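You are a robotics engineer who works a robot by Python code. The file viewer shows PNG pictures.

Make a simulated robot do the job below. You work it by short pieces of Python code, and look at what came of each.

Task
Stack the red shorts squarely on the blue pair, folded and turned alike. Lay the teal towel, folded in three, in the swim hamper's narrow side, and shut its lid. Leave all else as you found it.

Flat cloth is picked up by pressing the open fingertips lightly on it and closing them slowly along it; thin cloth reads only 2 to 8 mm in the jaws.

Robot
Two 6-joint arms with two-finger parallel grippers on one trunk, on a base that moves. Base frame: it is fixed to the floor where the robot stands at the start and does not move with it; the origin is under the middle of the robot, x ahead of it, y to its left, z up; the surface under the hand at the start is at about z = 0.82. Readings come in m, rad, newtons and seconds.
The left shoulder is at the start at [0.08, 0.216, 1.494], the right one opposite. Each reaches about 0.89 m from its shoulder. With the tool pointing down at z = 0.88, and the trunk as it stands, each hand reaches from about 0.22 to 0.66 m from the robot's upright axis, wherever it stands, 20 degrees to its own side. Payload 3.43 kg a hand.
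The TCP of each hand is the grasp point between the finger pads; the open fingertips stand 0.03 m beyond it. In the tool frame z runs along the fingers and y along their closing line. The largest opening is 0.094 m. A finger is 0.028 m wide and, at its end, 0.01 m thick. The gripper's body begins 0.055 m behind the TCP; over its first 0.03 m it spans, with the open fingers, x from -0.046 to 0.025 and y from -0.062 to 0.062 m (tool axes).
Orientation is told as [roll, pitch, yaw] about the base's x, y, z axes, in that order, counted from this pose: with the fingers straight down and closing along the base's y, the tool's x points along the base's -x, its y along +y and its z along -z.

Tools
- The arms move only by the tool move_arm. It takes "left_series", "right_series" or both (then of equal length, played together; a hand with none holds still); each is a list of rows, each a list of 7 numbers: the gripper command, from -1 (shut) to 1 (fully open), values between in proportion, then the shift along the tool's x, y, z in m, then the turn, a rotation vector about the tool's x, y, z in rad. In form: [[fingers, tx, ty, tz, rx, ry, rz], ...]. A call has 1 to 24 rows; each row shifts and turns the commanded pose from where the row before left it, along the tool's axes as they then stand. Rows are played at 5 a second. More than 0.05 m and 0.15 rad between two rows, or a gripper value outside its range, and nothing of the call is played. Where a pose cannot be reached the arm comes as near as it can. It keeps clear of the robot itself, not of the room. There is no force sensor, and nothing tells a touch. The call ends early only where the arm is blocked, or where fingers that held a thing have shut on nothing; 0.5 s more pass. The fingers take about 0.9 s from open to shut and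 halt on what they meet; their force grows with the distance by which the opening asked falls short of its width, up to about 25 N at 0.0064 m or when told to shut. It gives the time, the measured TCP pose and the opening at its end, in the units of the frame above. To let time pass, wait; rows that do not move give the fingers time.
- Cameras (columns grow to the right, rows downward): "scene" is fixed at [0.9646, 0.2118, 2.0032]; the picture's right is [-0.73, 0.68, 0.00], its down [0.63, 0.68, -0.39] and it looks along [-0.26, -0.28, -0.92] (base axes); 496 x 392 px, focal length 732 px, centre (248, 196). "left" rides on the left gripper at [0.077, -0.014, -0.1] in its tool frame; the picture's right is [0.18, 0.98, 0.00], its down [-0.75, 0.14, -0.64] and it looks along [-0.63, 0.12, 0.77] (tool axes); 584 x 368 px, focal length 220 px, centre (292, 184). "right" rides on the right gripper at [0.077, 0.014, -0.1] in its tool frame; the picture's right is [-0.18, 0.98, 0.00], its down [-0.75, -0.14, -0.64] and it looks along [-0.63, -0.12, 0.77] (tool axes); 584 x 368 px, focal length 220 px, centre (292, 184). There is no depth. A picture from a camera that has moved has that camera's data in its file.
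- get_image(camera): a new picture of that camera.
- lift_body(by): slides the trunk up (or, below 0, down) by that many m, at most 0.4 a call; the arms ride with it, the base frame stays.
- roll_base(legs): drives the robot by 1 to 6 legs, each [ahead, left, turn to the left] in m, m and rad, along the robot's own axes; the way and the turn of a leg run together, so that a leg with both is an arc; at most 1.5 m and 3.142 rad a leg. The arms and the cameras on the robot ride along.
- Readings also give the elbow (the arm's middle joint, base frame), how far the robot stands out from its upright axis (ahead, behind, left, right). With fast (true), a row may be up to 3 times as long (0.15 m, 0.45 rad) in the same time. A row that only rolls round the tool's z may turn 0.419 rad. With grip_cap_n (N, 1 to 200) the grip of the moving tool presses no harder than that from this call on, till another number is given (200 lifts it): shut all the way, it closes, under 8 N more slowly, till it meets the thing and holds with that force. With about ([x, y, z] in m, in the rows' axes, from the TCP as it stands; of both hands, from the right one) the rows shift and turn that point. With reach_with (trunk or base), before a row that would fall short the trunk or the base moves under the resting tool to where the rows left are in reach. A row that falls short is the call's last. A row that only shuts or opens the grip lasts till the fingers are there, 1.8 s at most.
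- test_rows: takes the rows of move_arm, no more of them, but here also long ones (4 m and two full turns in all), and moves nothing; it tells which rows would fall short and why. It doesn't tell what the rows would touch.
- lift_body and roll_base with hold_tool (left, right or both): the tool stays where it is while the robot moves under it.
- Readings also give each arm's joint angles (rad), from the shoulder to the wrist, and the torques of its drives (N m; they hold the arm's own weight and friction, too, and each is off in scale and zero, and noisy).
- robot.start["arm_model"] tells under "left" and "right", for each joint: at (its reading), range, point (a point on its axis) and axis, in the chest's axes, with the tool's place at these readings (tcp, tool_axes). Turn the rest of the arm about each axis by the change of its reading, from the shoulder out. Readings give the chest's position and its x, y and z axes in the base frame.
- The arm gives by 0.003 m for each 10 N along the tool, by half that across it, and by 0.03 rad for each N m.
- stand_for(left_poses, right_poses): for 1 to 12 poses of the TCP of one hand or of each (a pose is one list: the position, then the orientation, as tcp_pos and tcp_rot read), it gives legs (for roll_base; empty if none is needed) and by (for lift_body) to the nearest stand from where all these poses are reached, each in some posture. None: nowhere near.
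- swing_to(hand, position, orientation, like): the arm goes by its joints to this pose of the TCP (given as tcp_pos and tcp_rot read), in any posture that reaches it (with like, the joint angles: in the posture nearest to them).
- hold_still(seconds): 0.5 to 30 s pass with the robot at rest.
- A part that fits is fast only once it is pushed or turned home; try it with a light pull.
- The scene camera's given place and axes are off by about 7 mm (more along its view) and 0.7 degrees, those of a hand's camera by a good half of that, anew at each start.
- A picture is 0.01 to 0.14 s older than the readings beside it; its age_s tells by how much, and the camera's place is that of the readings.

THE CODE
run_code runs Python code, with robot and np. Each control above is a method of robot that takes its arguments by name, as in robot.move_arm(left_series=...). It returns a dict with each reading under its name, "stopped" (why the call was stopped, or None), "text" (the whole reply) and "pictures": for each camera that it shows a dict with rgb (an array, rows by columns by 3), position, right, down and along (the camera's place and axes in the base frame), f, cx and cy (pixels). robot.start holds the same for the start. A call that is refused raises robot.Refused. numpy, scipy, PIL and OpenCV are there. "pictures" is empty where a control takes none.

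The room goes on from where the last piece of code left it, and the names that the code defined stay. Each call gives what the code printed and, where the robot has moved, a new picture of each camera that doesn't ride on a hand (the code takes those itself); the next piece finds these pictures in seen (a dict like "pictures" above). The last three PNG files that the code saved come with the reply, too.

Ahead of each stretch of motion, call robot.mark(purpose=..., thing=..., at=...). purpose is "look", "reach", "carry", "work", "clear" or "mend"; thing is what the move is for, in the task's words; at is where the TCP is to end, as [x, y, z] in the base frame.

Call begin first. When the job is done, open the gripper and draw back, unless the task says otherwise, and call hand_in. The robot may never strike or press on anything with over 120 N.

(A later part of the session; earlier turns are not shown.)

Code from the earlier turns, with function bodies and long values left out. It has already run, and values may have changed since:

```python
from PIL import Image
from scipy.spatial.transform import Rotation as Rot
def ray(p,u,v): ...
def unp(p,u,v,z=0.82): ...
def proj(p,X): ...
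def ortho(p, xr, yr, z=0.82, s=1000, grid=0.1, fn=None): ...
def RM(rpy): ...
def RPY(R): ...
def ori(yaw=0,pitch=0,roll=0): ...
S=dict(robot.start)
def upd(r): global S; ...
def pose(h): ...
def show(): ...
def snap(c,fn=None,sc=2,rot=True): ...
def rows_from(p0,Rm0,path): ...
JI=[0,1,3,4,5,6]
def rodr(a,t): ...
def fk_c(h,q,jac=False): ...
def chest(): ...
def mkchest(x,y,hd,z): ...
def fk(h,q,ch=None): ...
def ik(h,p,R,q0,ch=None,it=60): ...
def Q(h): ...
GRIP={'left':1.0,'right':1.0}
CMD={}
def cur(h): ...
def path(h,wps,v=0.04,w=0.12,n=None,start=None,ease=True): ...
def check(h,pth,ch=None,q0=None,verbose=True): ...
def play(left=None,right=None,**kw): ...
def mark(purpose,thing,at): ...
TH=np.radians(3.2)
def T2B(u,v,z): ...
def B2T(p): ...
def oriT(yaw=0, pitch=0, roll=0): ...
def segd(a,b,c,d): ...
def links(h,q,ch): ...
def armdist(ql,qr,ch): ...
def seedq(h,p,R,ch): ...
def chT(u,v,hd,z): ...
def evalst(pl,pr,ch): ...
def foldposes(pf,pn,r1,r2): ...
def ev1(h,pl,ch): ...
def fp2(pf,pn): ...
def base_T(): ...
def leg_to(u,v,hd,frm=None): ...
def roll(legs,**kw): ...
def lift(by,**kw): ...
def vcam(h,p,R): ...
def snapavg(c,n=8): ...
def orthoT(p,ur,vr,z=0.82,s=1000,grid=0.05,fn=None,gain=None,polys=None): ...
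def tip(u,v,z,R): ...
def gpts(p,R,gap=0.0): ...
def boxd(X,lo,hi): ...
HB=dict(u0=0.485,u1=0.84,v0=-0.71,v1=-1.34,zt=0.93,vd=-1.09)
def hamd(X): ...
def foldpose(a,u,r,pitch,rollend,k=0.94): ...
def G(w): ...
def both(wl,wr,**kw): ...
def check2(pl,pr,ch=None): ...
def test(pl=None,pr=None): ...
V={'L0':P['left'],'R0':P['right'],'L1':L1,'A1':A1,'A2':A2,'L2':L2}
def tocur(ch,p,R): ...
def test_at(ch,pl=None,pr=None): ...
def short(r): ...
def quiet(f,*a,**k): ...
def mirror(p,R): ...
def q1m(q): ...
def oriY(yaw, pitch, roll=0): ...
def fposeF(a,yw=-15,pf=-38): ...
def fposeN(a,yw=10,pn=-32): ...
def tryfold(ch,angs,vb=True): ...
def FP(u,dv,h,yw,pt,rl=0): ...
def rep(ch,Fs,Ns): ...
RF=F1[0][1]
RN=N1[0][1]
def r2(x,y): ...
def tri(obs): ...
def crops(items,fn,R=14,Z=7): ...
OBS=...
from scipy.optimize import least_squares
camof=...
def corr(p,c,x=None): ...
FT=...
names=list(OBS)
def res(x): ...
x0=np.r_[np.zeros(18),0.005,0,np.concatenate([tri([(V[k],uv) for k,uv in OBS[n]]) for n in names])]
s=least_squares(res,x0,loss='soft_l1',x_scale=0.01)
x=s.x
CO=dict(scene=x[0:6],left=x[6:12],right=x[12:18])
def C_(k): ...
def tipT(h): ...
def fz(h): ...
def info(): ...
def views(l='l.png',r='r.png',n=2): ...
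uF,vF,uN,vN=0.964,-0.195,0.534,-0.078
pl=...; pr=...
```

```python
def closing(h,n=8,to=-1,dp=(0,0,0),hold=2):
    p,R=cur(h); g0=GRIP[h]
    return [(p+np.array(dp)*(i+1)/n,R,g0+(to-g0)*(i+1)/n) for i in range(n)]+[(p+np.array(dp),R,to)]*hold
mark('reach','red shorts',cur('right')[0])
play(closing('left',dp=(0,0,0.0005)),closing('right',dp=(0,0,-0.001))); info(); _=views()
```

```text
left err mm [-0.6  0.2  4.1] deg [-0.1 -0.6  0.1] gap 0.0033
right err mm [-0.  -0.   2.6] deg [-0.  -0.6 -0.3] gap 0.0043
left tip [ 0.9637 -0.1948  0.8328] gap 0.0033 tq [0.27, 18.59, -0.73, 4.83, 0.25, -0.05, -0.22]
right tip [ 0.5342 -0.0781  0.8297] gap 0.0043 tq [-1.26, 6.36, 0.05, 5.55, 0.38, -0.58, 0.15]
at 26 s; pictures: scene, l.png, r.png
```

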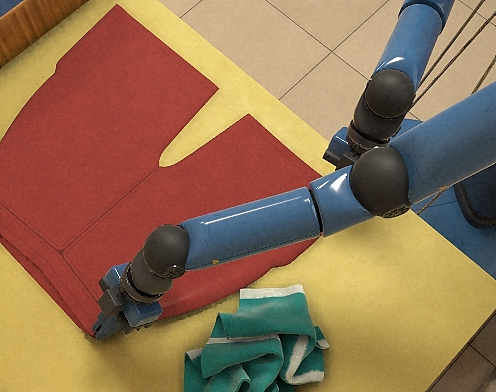

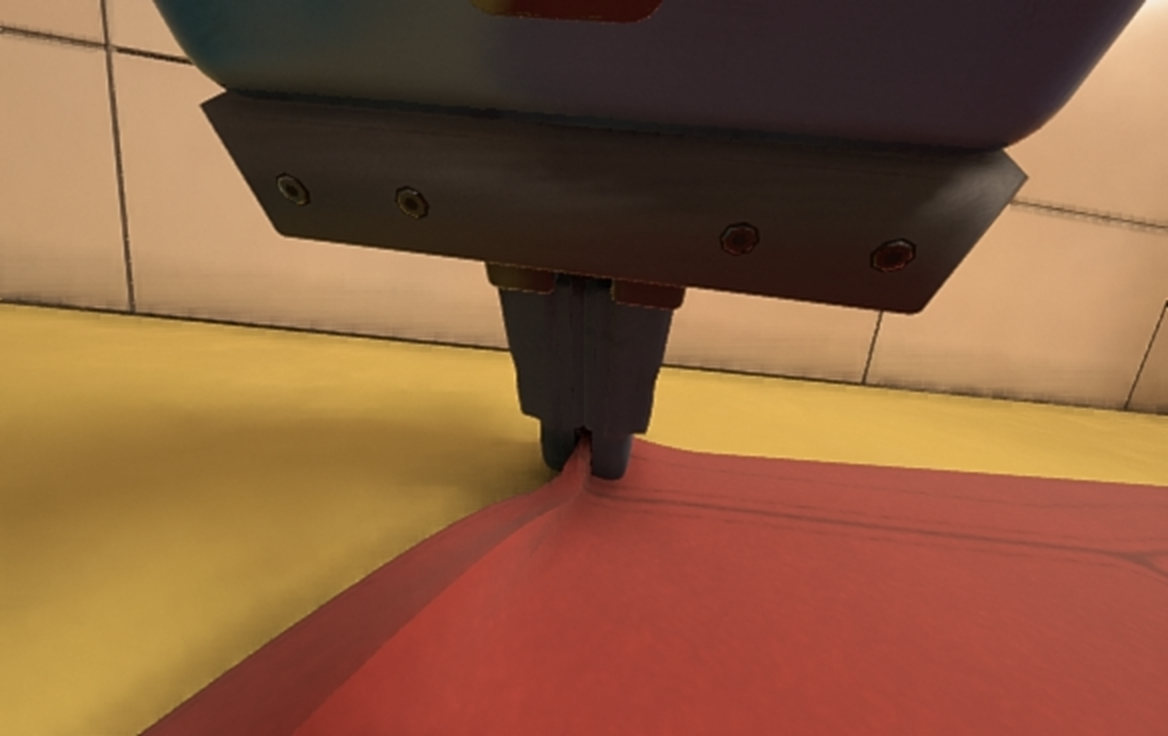

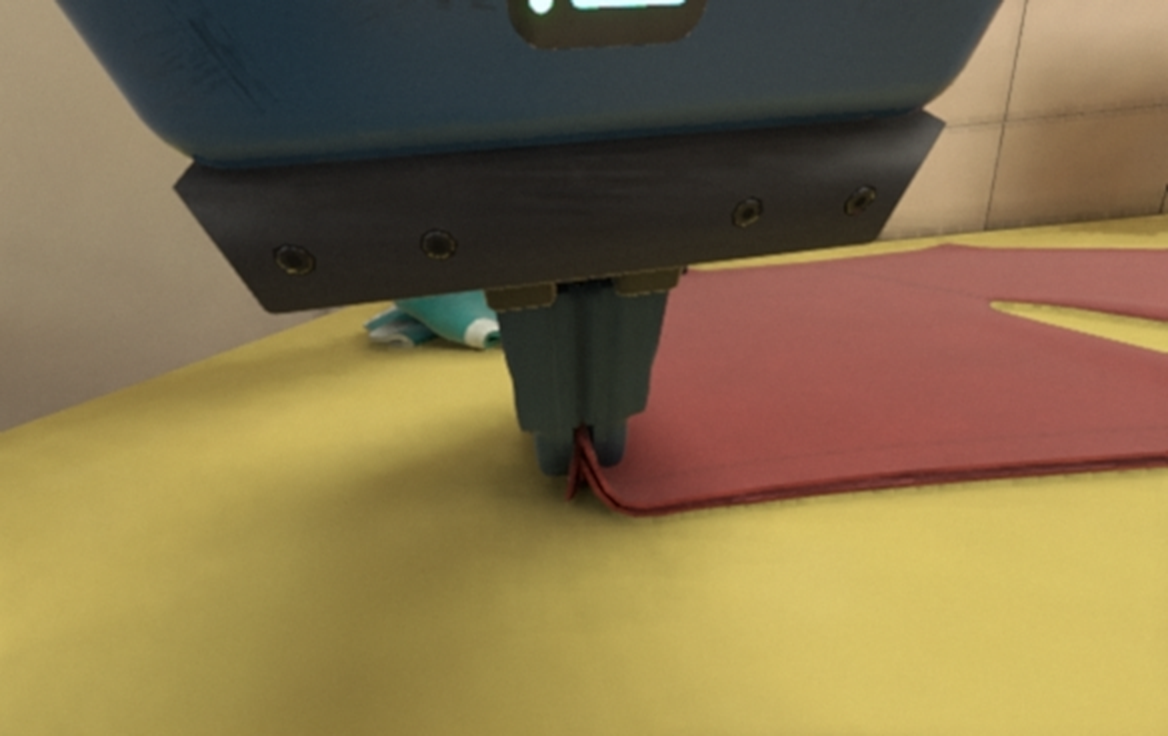

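```python
def SC(n=2): return corr(snapavg('scene',n),'scene')
s_=SC()
for n,uv in dict(crotch=(159.5,166.5),wbC=(62,251.5),hemR=(116,4),hemRi=(219,88),hemLi=(248,113)).items(): print(n,np.round(B2T(unp(s_,*uv,0.823)),3))
ZT=0.829;VC=-0.351
rF=vF-VC; rN=vN-VC; print(rF,rN)
F1=[FP(uF,rF-0.005,0.03,-15,-40),FP(uF,0.125,0.075,-10,-44)]
N1=[FP(uN+0.002,rN-0.02,0.09,8,-36,8),FP(uN+0.008,0.195,0.175,6,-40,16),FP(uN+0.016,0.13,0.228,5,-42,20)]
n=9
pl=path('left',F1,n=n);pr=path('right',N1,n=n)
d0=np.linalg.norm(tipT('left')-tipT('right'))
print(d0,[round(np.linalg.norm(a[0]+0.03*a[1][:,2]-b[0]-0.03*b[1][:,2]),3) for a,b in zip(pl,pr)])
ok=check2(pl,pr); r=test(pl,pr)
if ok and 'short' not in r['text']:
    mark('work','red shorts',pr[-1][0])
    play(pl,pr); info(); _=views()
```

```text
crotch [ 0.693 -0.349  0.823]
wbC [ 0.919 -0.35   0.823]
hemR [ 0.512 -0.672  0.823]
hemRi [ 0.505 -0.389  0.823]
hemLi [ 0.505 -0.313  0.823]
0.15599999999999997 0.27299999999999996
0.44508285745465415 [np.float64(0.445), np.float64(0.444), np.float64(0.444), np.float64(0.444), np.float64(0.443), np.float64(0.442), np.float64(0.442), np.float64(0.442), np.float64(0.441)]
left n 9 min margin (np.float64(0.74), 0) bad [] qend [-0.03  0.73  0.    0.95 -0.35 -0.99  0.52]
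right n 9 min margin (np.float64(0.19), 8) bad [] qend [-0.36  0.2   0.    2.35  0.48 -1.81  0.13]
arm dist 0.033 hamper 0.433
every row is in reach
left err mm [-0.7  0.4 -0.7] deg [-0.   0.4 -0.1] gap 0.0033
right err mm [-0.  -0.5 -1.3] deg [-0.1 -0.2 -0.2] gap 0.004
left tip [ 0.9631 -0.2256  0.9032] gap 0.0033 tq [1.41, 22.41, -0.49, 8.17, -0.29, 0.7, -0.23]
right tip [ 0.55   -0.2216  1.0558] gap 0.004 tq [-1.03, 11.2, 0.04, 6.33, 0.54, 1.03, 0.14]
at 29 s; pictures: scene, l.png, r.png
```

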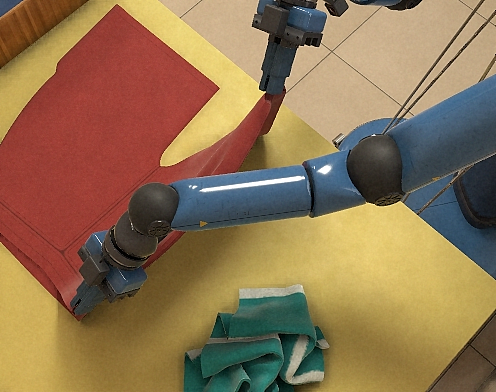

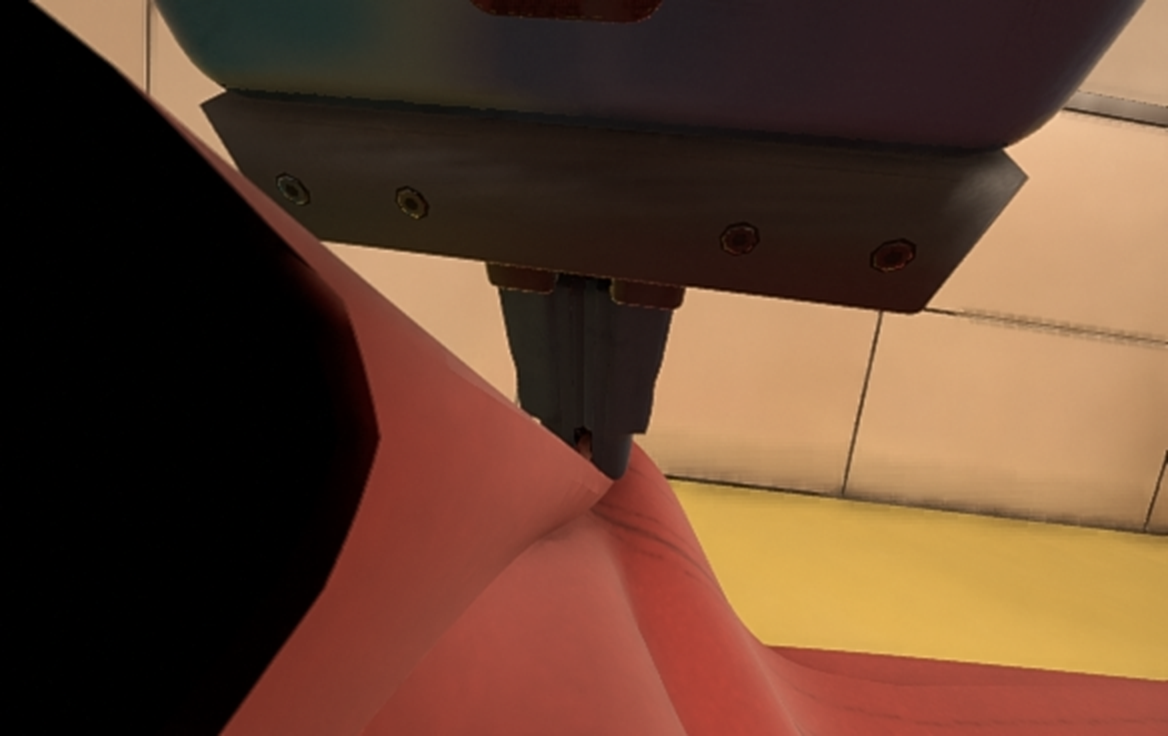

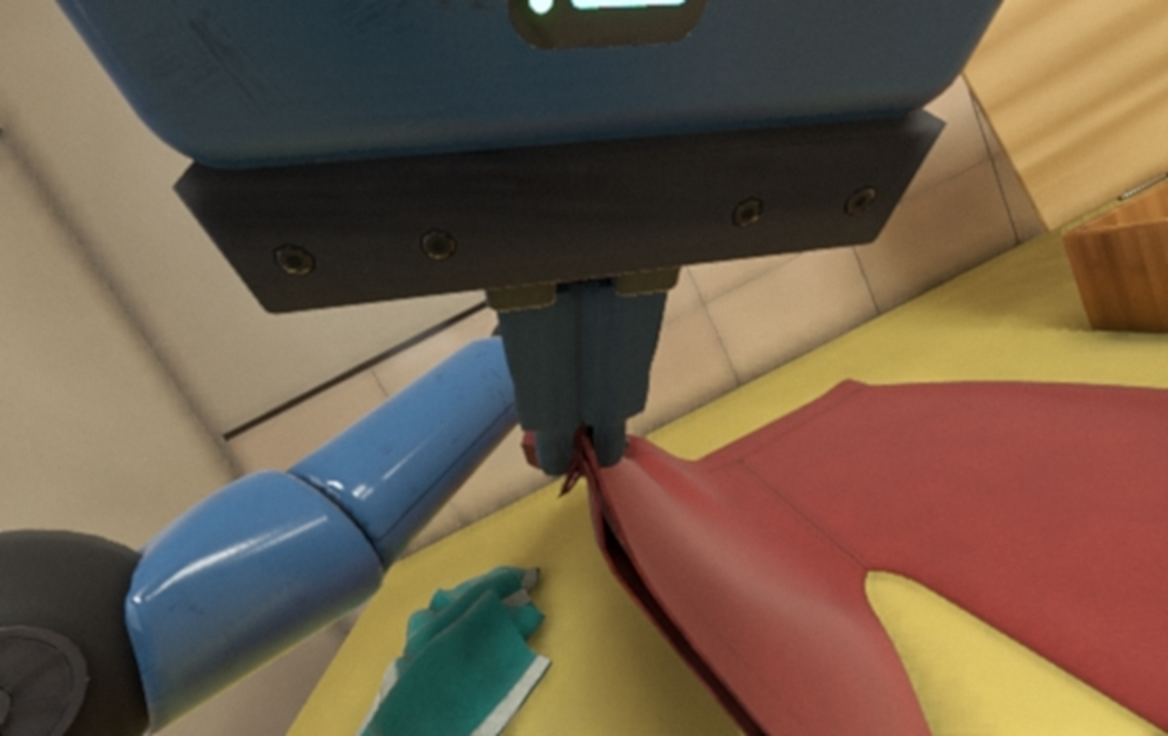

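```python
def baseT():
    c,C=chest(); t=B2T(c); return t[0],t[1],np.degrees(np.arctan2(C[1,0],C[0,0])-TH)
def leg_to(u,v,hd):
    c,C=chest(); x,y,h=c[0],c[1],np.arctan2(C[1,0],C[0,0]); p=T2B(u,v,0); th=TH+np.radians(hd)-h
    d=Rot.from_euler('z',-h).apply([p[0]-x,p[1]-y,0])[:2]
    if abs(th)>1e-4:
        Vm=np.array([[np.sin(th),-(1-np.cos(th))],[1-np.cos(th),np.sin(th)]])/th; d=np.linalg.solve(Vm,d)
    return [float(d[0]),float(d[1]),float(th)]
def roll(legs,**kw):
    r=upd(robot.roll_base(legs=legs,**kw)); CMD.clear(); print('base T',np.round(baseT(),3),r['stopped']); return r
u,v,hd=baseT(); print(u,v,hd)
mark('work','red shorts',cur('right')[0]+T2B(0,-0.232,0))
roll([leg_to(u,v-0.232,hd)]); info(); _=views()
```

```text
0.13585125148195037 -0.0010851132603894506 -32.99534011615014
base T [  0.138  -0.237 -32.995] None
left tip [ 0.9657 -0.46    0.9018] gap 0.0033 tq [1.5, 22.9, -0.6, 8.41, -0.39, 0.56, -0.23]
right tip [ 0.5521 -0.4565  1.0553] gap 0.004 tq [-1.68, 11.64, 0.07, 6.66, 0.58, 0.97, 0.2]
at 31 s; pictures: scene, l.png, r.png
```

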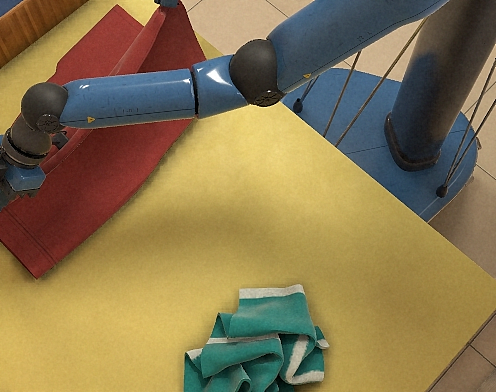

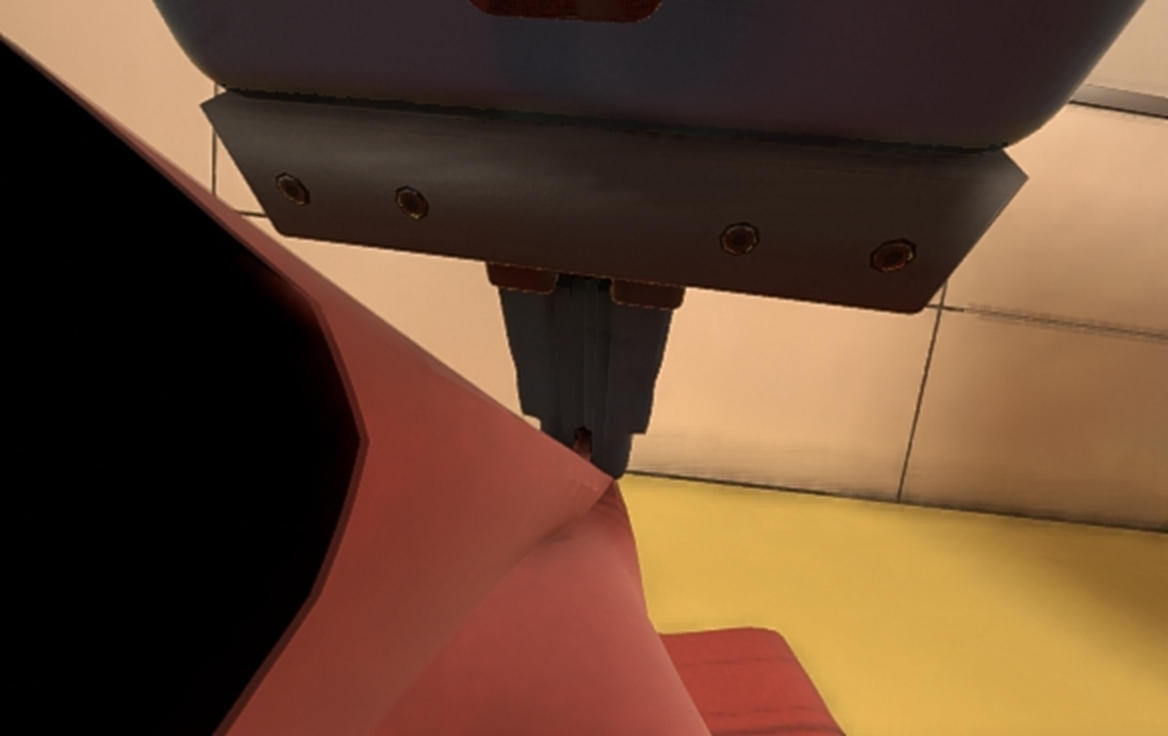

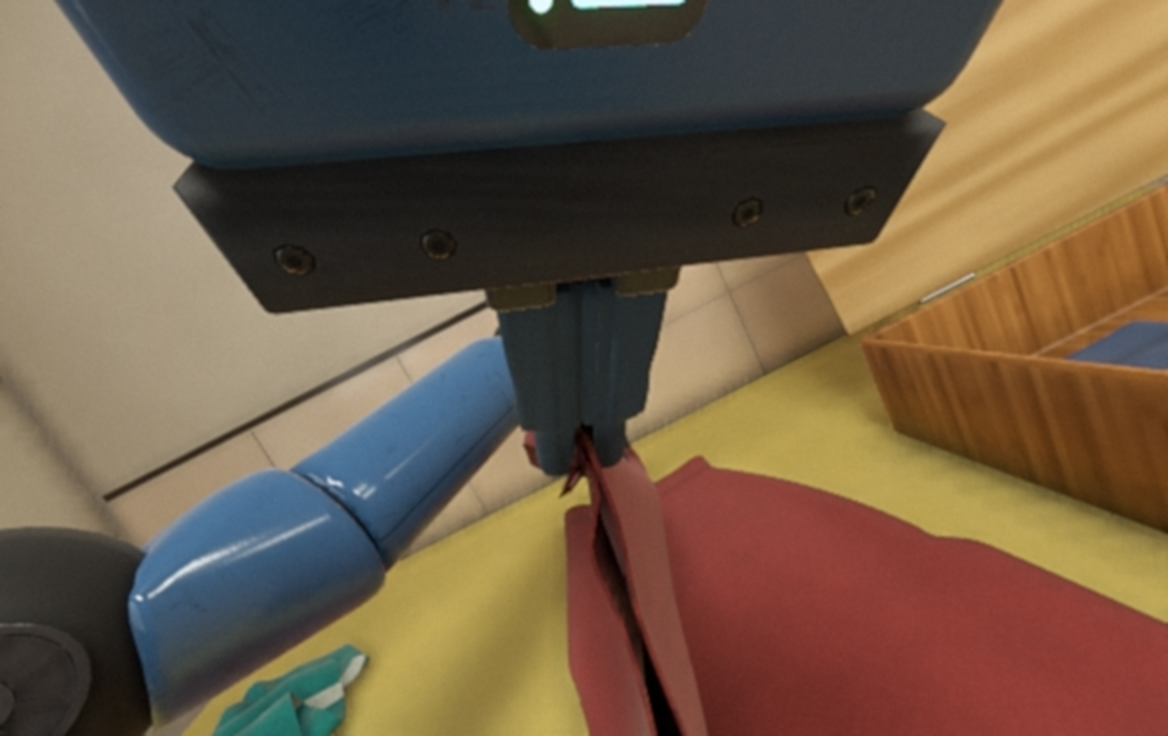

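```python
s_=SC()
orthoT(s_,(0.42,1.05),(-0.8,-0.1),z=0.826,s=1400,fn='o1.png')
HB.update(u0=0.484,u1=0.836,v0=-0.717,v1=-1.34,zt=0.925)
F3=[FP(uF,-0.125,0.05,-3,-44,0),FP(uF,-0.14,0.016,0,-42,0)]
N3=[FP(uN+0.008,-0.19,0.17,3,-42,20),FP(uN+0.004,-0.245,0.08,0,-40,20),FP(uN+0.004,-0.26,0.016,0,-38,18)]
rep(chest(),F3,N3)
rep(chT(0.2,-0.3,-33,1.32),[FP(uF,-0.14,0.016,0,-40,r) for r in (0,15,30)],N3)
```

```text
left 0.0 0.69 [-0.08  0.81  0.72 -0.51 -0.93  0.79] ham 0.184 low 0.889
left 0.013 0.09 [-0.11  1.07  0.12 -0.68 -0.7   1.09] ham 0.164 low 0.86
right 0.0 0.29 [-0.11  0.12  2.23  0.59 -1.72 -0.09] ham 0.137 low 0.997
right 0.0 0.44 [ 0.01  0.07  2.    0.61 -1.57 -0.3 ] ham 0.047 low 0.914
right 0.0 0.56 [ 0.02  0.05  1.83  0.58 -1.45 -0.43] ham 0.014 low 0.856
left 0.0 0.88 [-0.08  0.55  1.12 -0.45 -1.13  0.74] ham 0.164 low 0.863
left 0.0 0.8 [-0.14  0.66  0.9  -0.66 -1.21  0.75] ham 0.114 low 0.854
left 0.0 0.43 [-0.2   0.86  0.46 -0.88 -1.22  0.85] ham 0.059 low 0.842
right 0.0 0.1 [-0.23 -0.09  2.47  0.52 -1.7  -0.  ] ham 0.137 low 0.997
right 0.0 0.32 [-0.06 -0.17  2.24  0.57 -1.54 -0.24] ham 0.047 low 0.914
right 0.0 0.49 [-0.04 -0.18  2.07  0.56 -1.42 -0.38] ham 0.014 low 0.856
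at 31 s; pictures: o1.png
```

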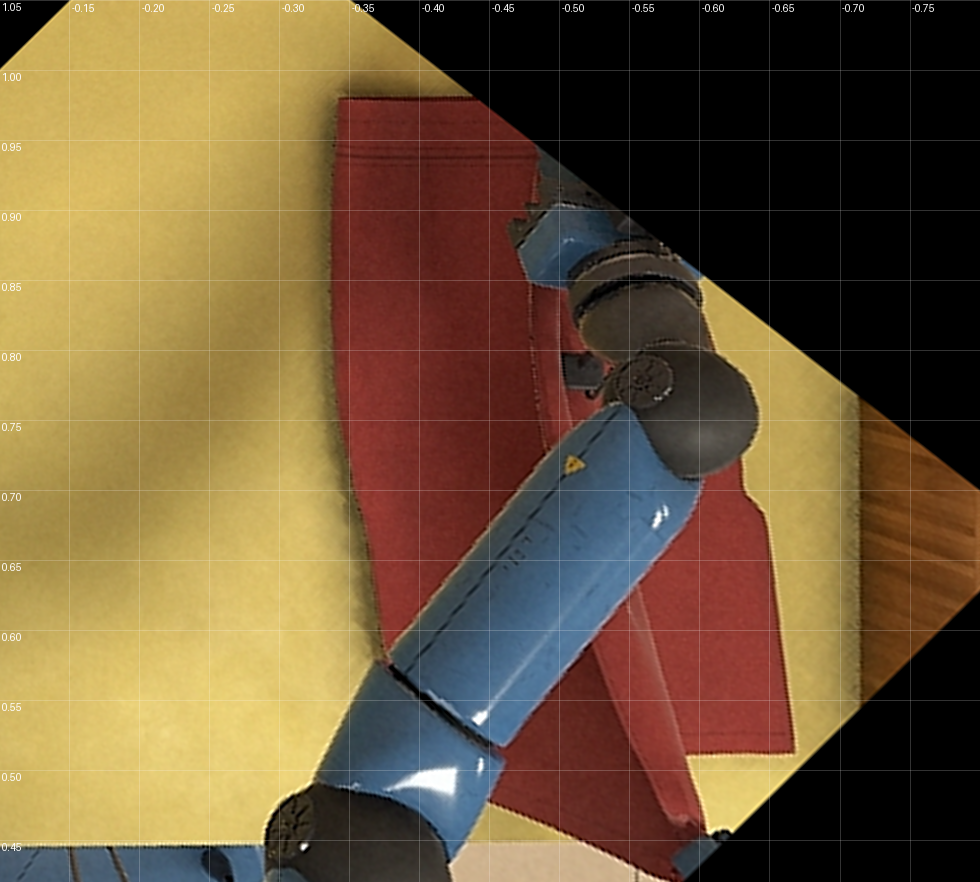

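```python
F3=[FP(uF,-0.128,0.069,-4,-44,2),FP(uF,-0.143,0.058,0,-42,6)]
N3=[FP(uN+0.012,-0.19,0.175,3,-42,20),FP(uN+0.009,-0.24,0.11,0,-40,18),FP(uN+0.008,-0.261,0.058,0,-38,16)]
rep(chest(),F3,N3)
n=8
pl=path('left',F3,n=n);pr=path('right',N3,n=n)
print([round(np.linalg.norm(a[0]+0.03*a[1][:,2]-b[0]-0.03*b[1][:,2]),3) for a,b in zip(pl,pr)])
ok=check2(pl,pr); r=test(pl,pr); print('ham at end',hamd(gpts(pr[-1][0]-[0,0,0.047],pr[-1][1])))
if ok and 'short' not in r['text']:
    mark('work','red shorts',pr[-1][0]-[0,0,0.047])
    play(pl,pr); lift(-0.047); info(); _=views()
    s_=SC(); orthoT(s_,(0.42,1.05),(-0.8,-0.1),z=0.826,s=1400,fn='o1.png')
```

```text
left 0.0 0.74 [-0.09  0.82  0.77 -0.51 -0.99  0.73] ham 0.178 low 0.907
left 0.043 0.0 [-0.13  1.2   0.03 -0.76 -0.77  1.11] ham 0.147 low 0.898
right 0.0 0.28 [-0.12  0.14  2.23  0.59 -1.73 -0.08] ham 0.141 low 1.002
right 0.0 0.38 [-0.03  0.1   2.07  0.57 -1.63 -0.24] ham 0.068 low 0.946
right 0.0 0.47 [ 0.    0.09  1.93  0.54 -1.54 -0.37] ham 0.029 low 0.899
[np.float64(0.44), np.float64(0.438), np.float64(0.436), np.float64(0.435), np.float64(0.435), np.float64(0.436), np.float64(0.437), np.float64(0.438)]
left n 8 min margin (np.float64(0.18), 7) bad [(7, np.float64(0.006))] qend [-0.13  1.08  0.    0.22 -0.68 -0.87  1.  ]
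right n 8 min margin (np.float64(0.21), 0) bad [] qend [ 0.    0.09  0.    1.93  0.54 -1.54 -0.37]
arm dist 0.11 hamper 0.029
every row is in reach
ham at end 0.015581400107788593
at 31 s; pictures: scene
```

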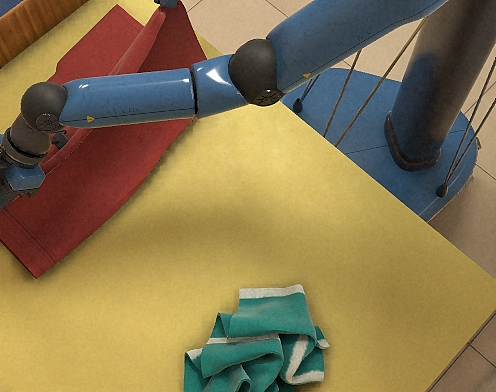

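```python
F3=[FP(uF,-0.128,0.069,-4,-44,0),FP(uF,-0.143,0.058,-3,-43,0)]
pl=path('left',F3,n=n)
ok=check2(pl,pr); r=test(pl,pr)
if ok and 'short' not in r['text']:
    mark('work','red shorts',pr[-1][0]-[0,0,0.047])
    play(pl,pr); lift(-0.047); info(); _=views()
    s_=SC(); orthoT(s_,(0.42,1.05),(-0.8,-0.1),z=0.826,s=1400,fn='o1.png')
```

```text
left n 8 min margin (np.float64(0.58), 7) bad [] qend [-0.1   0.88  0.    0.62 -0.52 -0.92  0.82]
right n 8 min margin (np.float64(0.21), 0) bad [] qend [ 0.    0.09  0.    1.93  0.54 -1.54 -0.37]
arm dist 0.112 hamper 0.029
every row is in reach
left err mm [-0.2  1.9  0.7] deg [-0.1  0.  -0. ] gap 0.0033
right err mm [0.3 1.7 0.9] deg [ 0.1 -0.2  0.1] gap 0.004
chest [0.1503, -0.2246, 1.2733] None
left tip [ 0.9638 -0.4927  0.8414] gap 0.0033 tq [1.39, 23.19, -0.37, 6.87, -0.55, 0.11, -0.16]
right tip [ 0.5426 -0.61    0.8427] gap 0.004 tq [-1.23, 10.28, -0.13, 7.12, 0.73, 0.46, 0.13]
at 35 s; pictures: scene, l.png, r.png, o1.png
```

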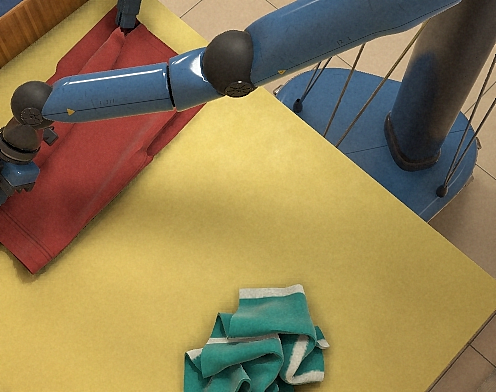

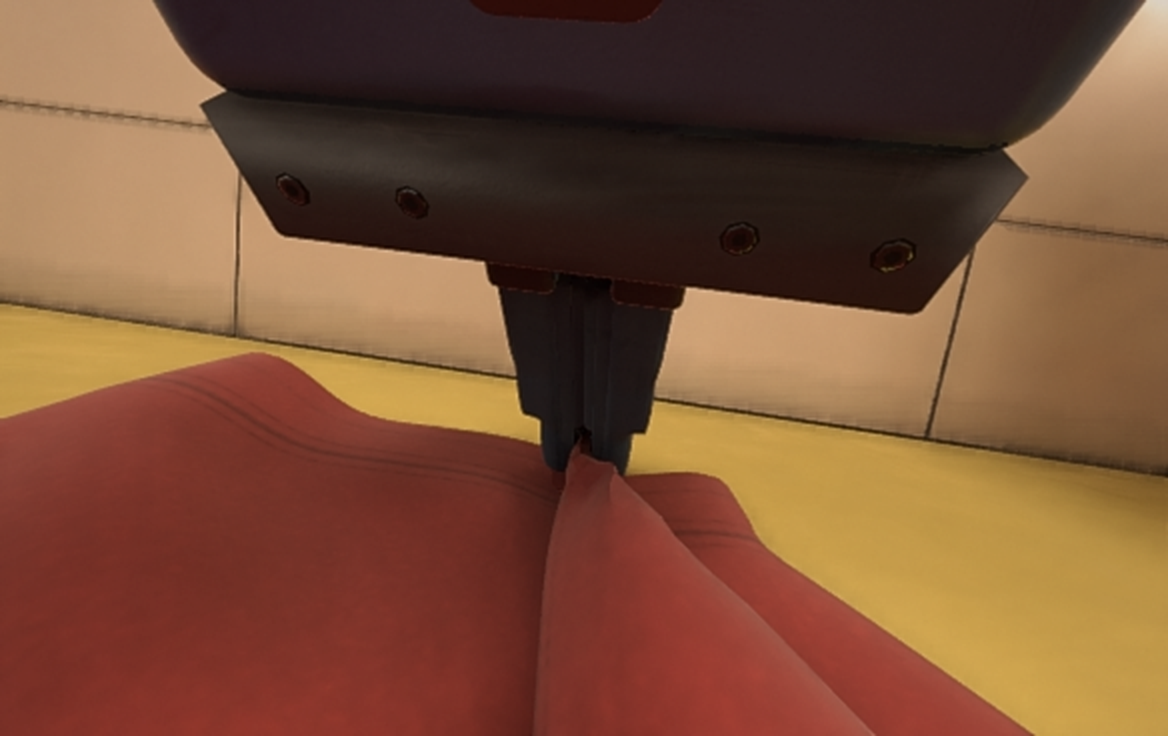

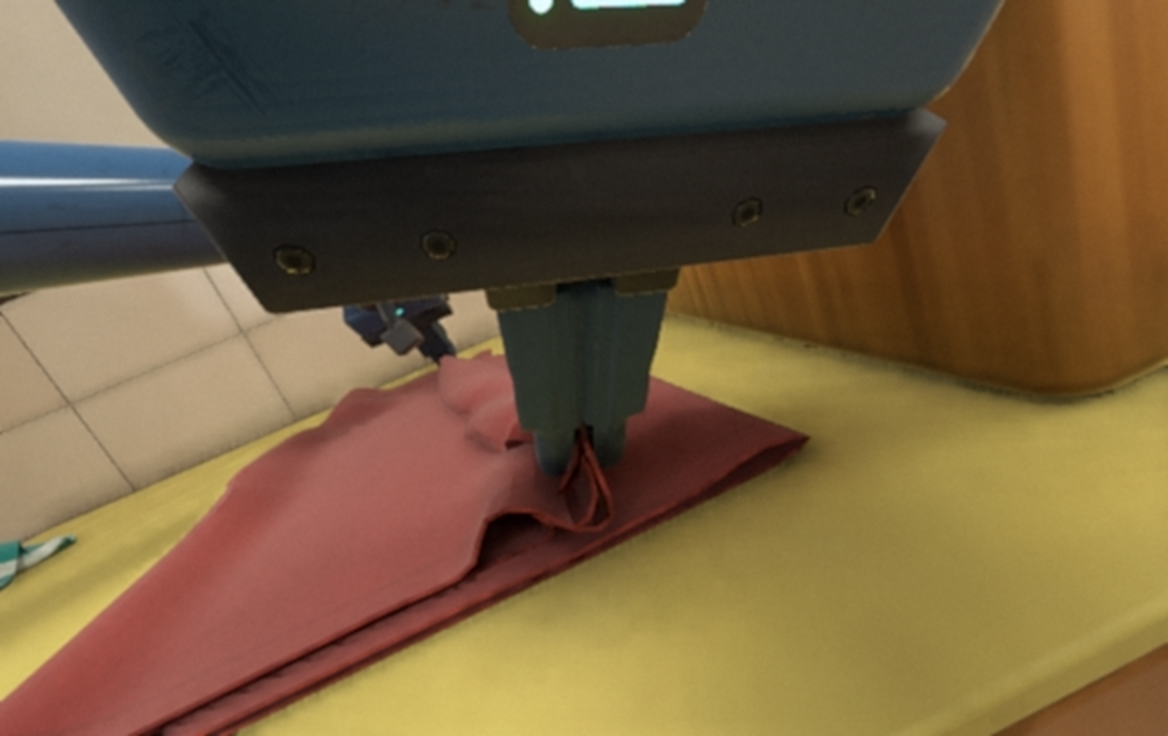

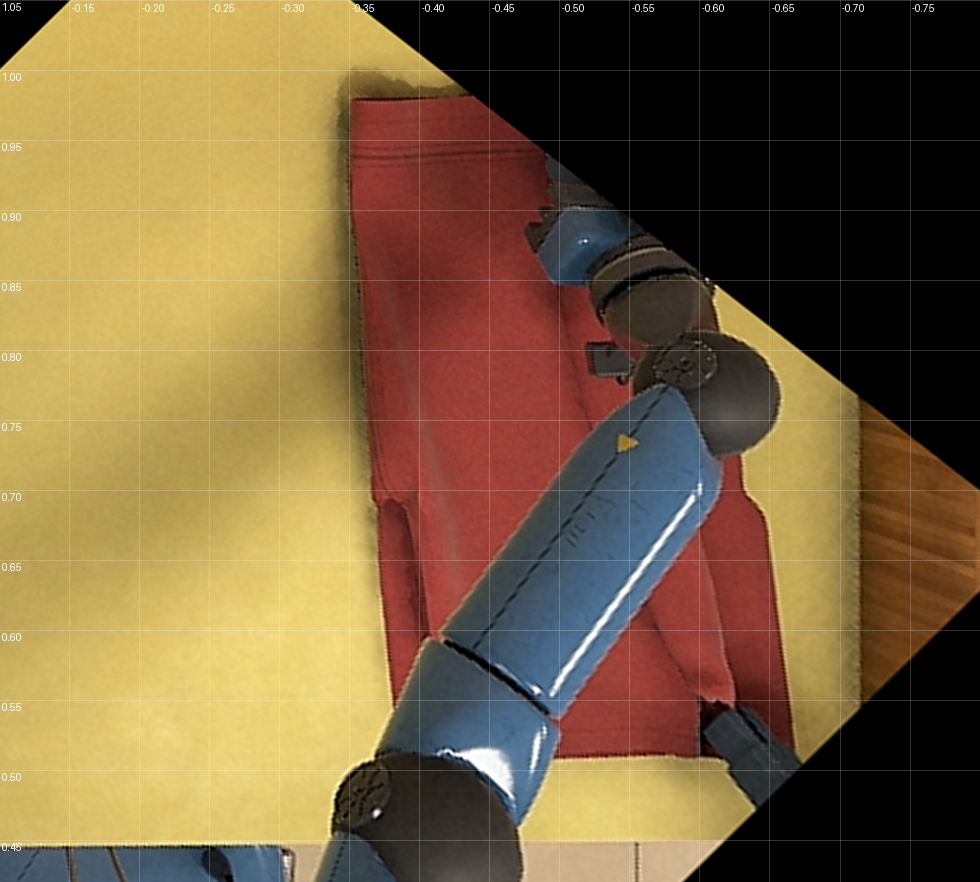

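```python
def FPg(u,v,z,yw,pt,rl,g): R=oriY(yw,pt,rl); return (tip(u,v,z,R),R,g)
wl=[FPg(0.963,-0.511,0.841,-3,-43,-4,G(0.036)),FPg(0.961,-0.54,0.842,-3,-43,-12,G(0.04)),FPg(0.95,-0.545,0.88,-3,-43,-12,G(0.04))]
wr=[FPg(0.543,-0.627,0.841,0,-38,6,G(0.036)),FPg(0.543,-0.655,0.842,0,-38,-8,G(0.04)),FPg(0.535,-0.655,0.88,0,-38,-8,G(0.04))]
def chain(h,wps,ns):
    out=[];st=(*cur(h)[:2],GRIP[h])
    for w,n in zip(wps,ns):
        sg=path(h,[w],n=n,start=st,ease=False); out+=sg; st=sg[-1]
    return out
pl=chain('left',wl,(4,3,2));pr=chain('right',wr,(4,3,2))
ok=check2(pl,pr); r=test(pl,pr)
if ok and 'short' not in r['text']:
    mark('clear','red shorts',pr[-1][0])
    play(pl,pr); info(); _=views()
    s_=SC(); orthoT(s_,(0.42,1.05),(-0.8,-0.1),z=0.826,s=1400,fn='o1.png')
```

```text
left n 9 min margin (np.float64(0.43), 6) bad [] qend [-0.14  0.87  0.    0.75 -0.39 -0.93  0.87]
right n 9 min margin (np.float64(0.48), 8) bad [] qend [-0.06  0.08  0.    2.09  0.21 -1.52 -0.5 ]
arm dist 0.219 hamper 0.009
every row is in reach
left err mm [ 0.5 -0.3 -0.6] deg [ 0.  -0.1  0.1] gap 0.0389
right err mm [-0.3 -0.1 -0.5] deg [-0.1  0.4 -0.2] gap 0.0403
left tip [ 0.9505 -0.5453  0.8794] gap 0.0389 tq [0.87, 24.76, -0.59, 7.99, -0.37, 0.49, -0.17]
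right tip [ 0.5345 -0.6552  0.8794] gap 0.0403 tq [-1.28, 11.4, 0.14, 7.47, 0.33, 0.82, 0.14]
at 38 s; pictures: scene, l.png, r.png, o1.png
```

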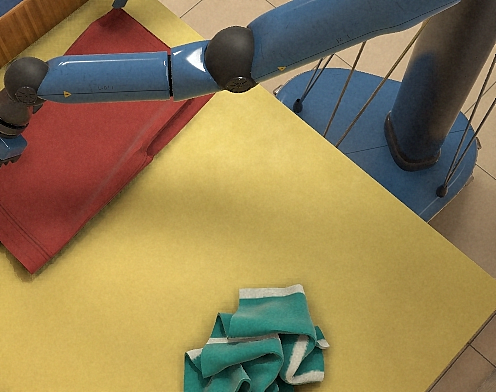

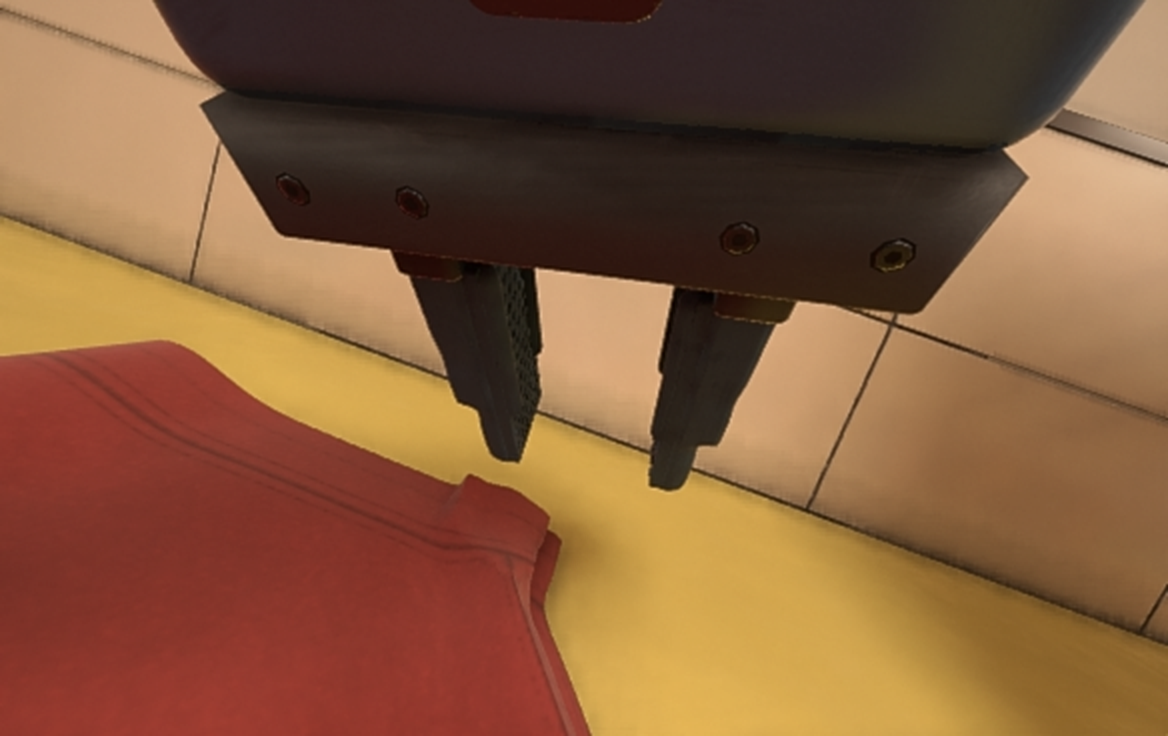

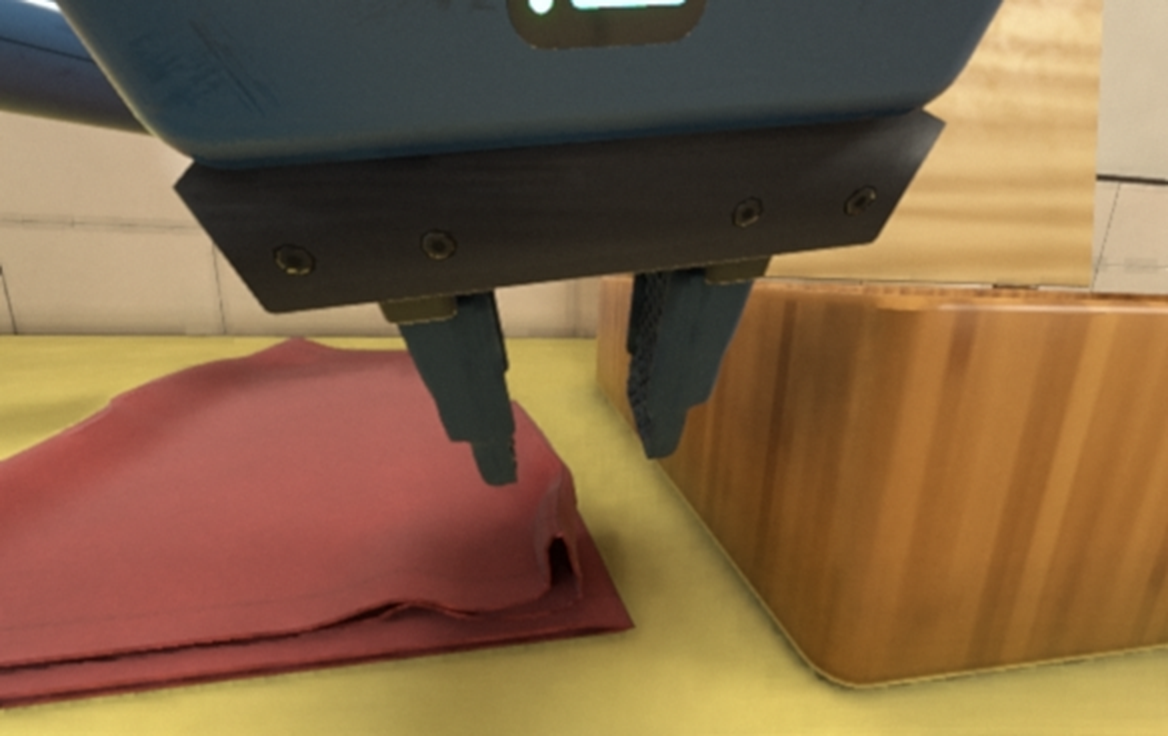

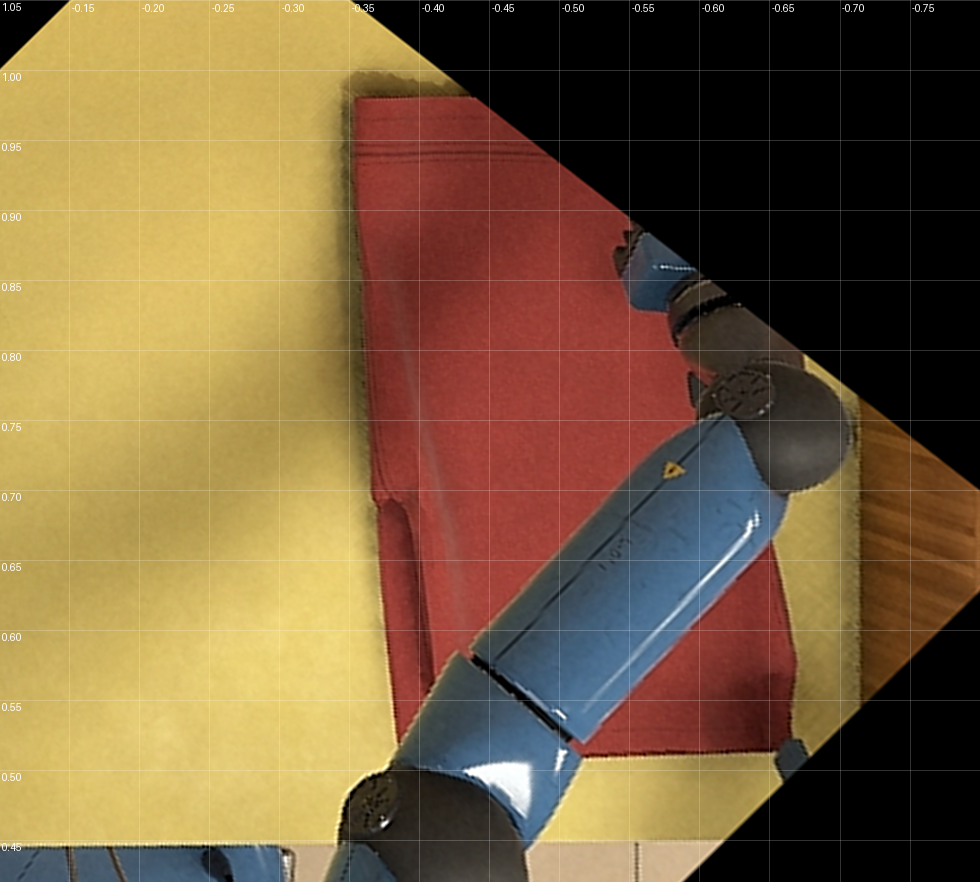

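```python
ST2=chT(0.13,-0.51,0,1.40)
for h,v in(('left',-0.385),('right',-0.62)):
    for z,pt_ in((0.82,0),(0.9,0),(1.05,-20),(1.2,-40)):
        R=oriT(-90,pt_,0); p=tip(0.71,v,z,R); q,e,m=ik(h,p,R,seedq(h,p,R,ST2),ST2); print(h,z,np.round(q[JI],2),round(e,3),round(m,2))
mark('reach','red shorts',T2B(0.71,-0.62,0.95))
lift(0.127)
roll([leg_to(0.13,-0.51,0)]); show(); info(); _=views()
s_=SC(); orthoT(s_,(0.42,1.05),(-0.8,-0.1),z=0.826,s=1400,fn='o1.png')
```

```text
left 0.82 [-0.18  0.45  1.13  0.   -1.58 -1.39] 0.0 0.43
left 0.9 [-0.18  0.45  1.37  0.   -1.83 -1.39] 0.0 0.18
left 1.05 [-0.21  0.39  1.93 -0.08 -1.98 -1.4 ] 0.0 0.02
left 1.2 [-0.25  0.5   2.25 -0.18 -2.01 -1.46] 0.029 0.0
right 0.82 [-0.21  0.46  1.11  0.   -1.57  1.78] 0.0 0.44
right 0.9 [-0.21  0.46  1.36  0.   -1.82  1.78] 0.0 0.19
right 1.05 [-0.25  0.4   1.92 -0.09 -1.98  1.77] 0.0 0.03
right 1.2 [-0.29  0.51  2.24 -0.21 -2.01  1.7 ] 0.027 0.0
chest [0.1508, -0.2248, 1.4003] None
base T [ 0.128 -0.506 -1.561] None
left [ 0.982  -0.2995  1.027 ] [-16.2 -42.5  42.8] gap 0.0389 q [-0.14  0.87  0.    0.75 -0.39 -0.93  0.87] elb [0.527, -0.311, 1.194]
right [ 0.7055 -0.6263  1.0285] [-10.  -37.2  40.7] gap 0.0403 q [-0.06  0.08  0.    2.09  0.2  -1.53 -0.5 ] elb [0.306, -0.703, 1.042]
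t 42.2 base [0.1553, -0.4939, 0.026] chest [0.1565, -0.4976, 1.4003] stopped None
left tip [ 0.9841 -0.3479  1.0058] gap 0.0389 tq [0.29, 24.84, -0.72, 7.84, -0.38, 0.37, -0.15]
right tip [ 0.6868 -0.658   1.005 ] gap 0.0403 tq [-0.98, 10.55, 0.19, 7.36, 0.46, 0.77, 0.1]
at 42 s; pictures: scene, l.png, r.png, o1.png
```

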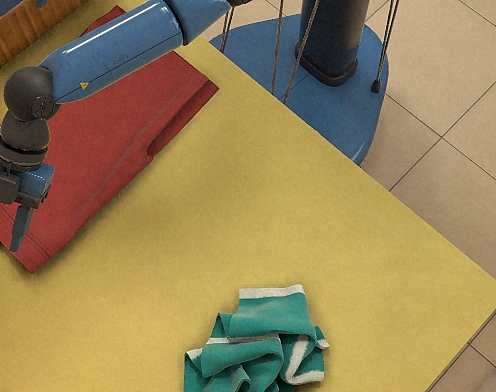

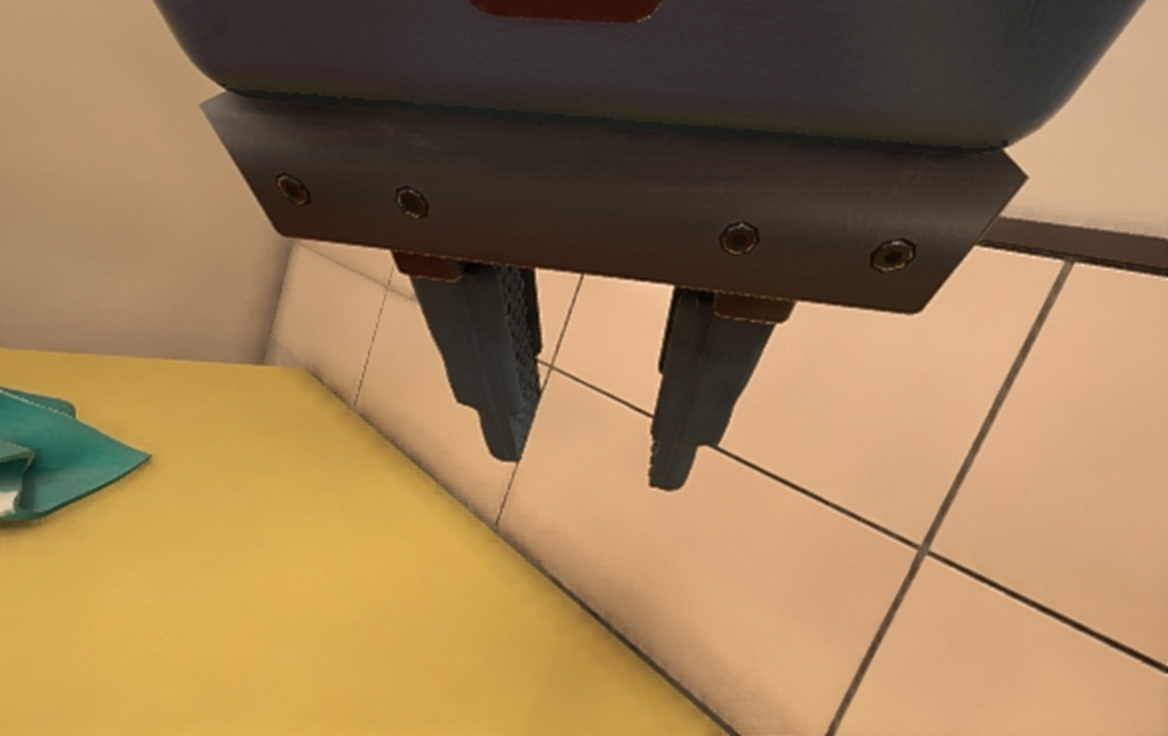

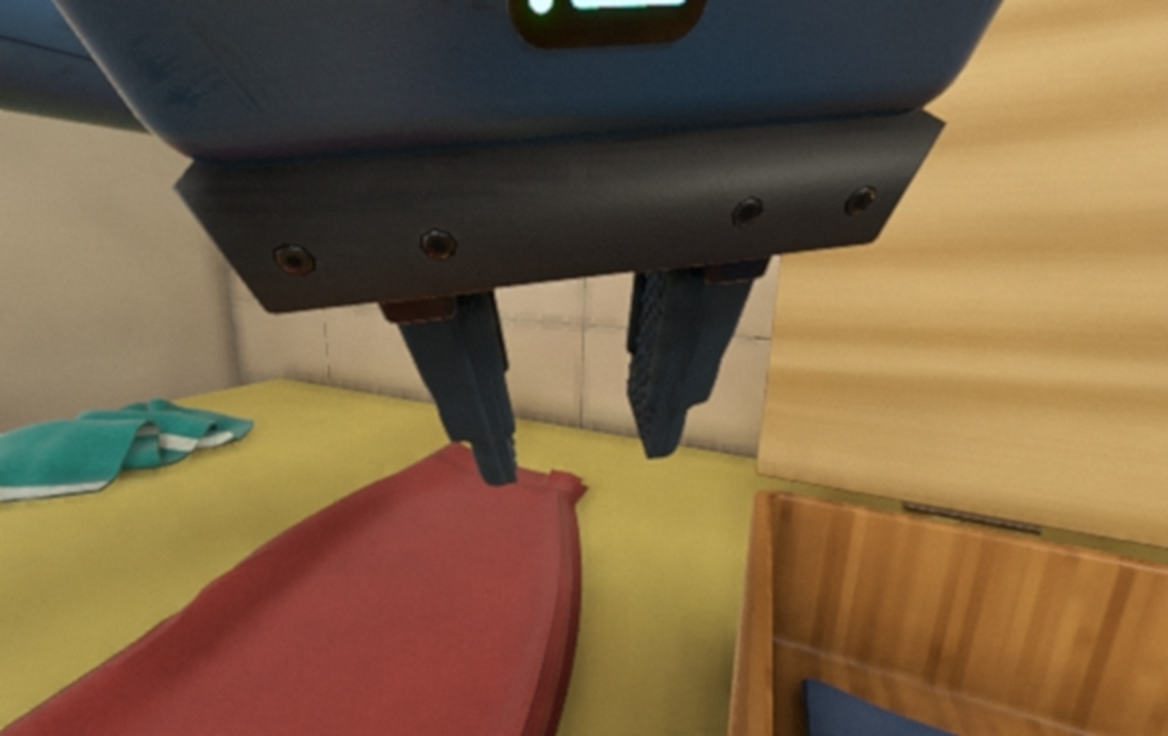

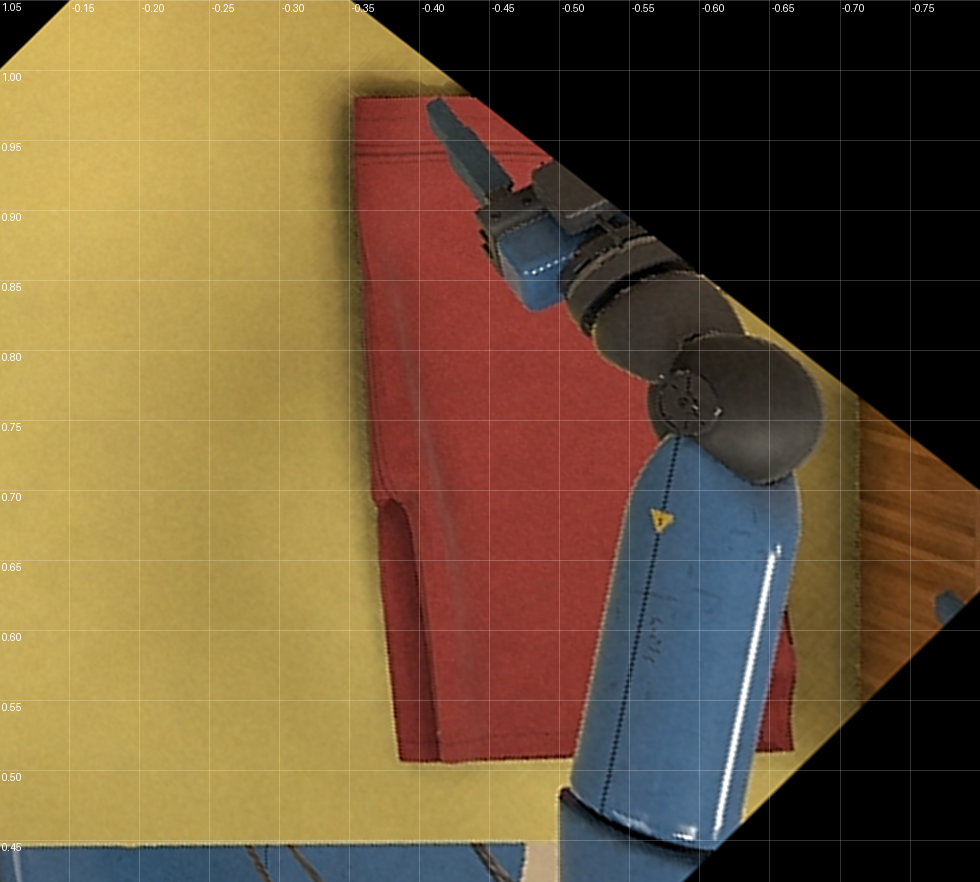

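```python
RC=oriT(-90,0,0)
wl=[(tip(0.71,-0.385,0.94,RC),RC,G(0.08))]
wr=[(tip(0.70,-0.61,0.94,RC),RC,G(0.08))]
pl,pr=both(wl,wr,w=0.14)
ok=check2(pl,pr); r=test(pl,pr)
if ok and 'short' not in r['text']:
    mark('reach','red shorts',pr[-1][0])
    play(pl,pr); info(); a,b=views(n=6)
    orthoT(b,(0.45,1.02),(-0.76,-0.5),z=0.828,s=2000,fn='o1.png',gain=2)
```

```text
left n 17 min margin (np.float64(0.06), 16) bad [] qend [-0.16  0.47  0.    1.48  0.   -1.95 -1.38]
right n 17 min margin (np.float64(0.07), 15) bad [] qend [-0.25  0.48  0.    1.45 -0.   -1.94  1.79]
arm dist 0.105 hamper 0.055
every row is in reach
left err mm [-0.9  0.8  0. ] deg [ 0.  -0.3  0.1] gap 0.0799
right err mm [-0.5  0.6  0.8] deg [-0.1 -0.   0.1] gap 0.0792
left tip [ 0.7093 -0.3842  0.94  ] gap 0.0799 tq [0.45, 18.77, -0.47, 7.21, 0.16, -0.35, -0.09]
right tip [ 0.6996 -0.6095  0.9408] gap 0.0792 tq [-1.26, 16.71, 0.01, 7.78, 0.08, 0.0, 0.13]
at 46 s; pictures: scene, l.png, r.png, o1.png
```

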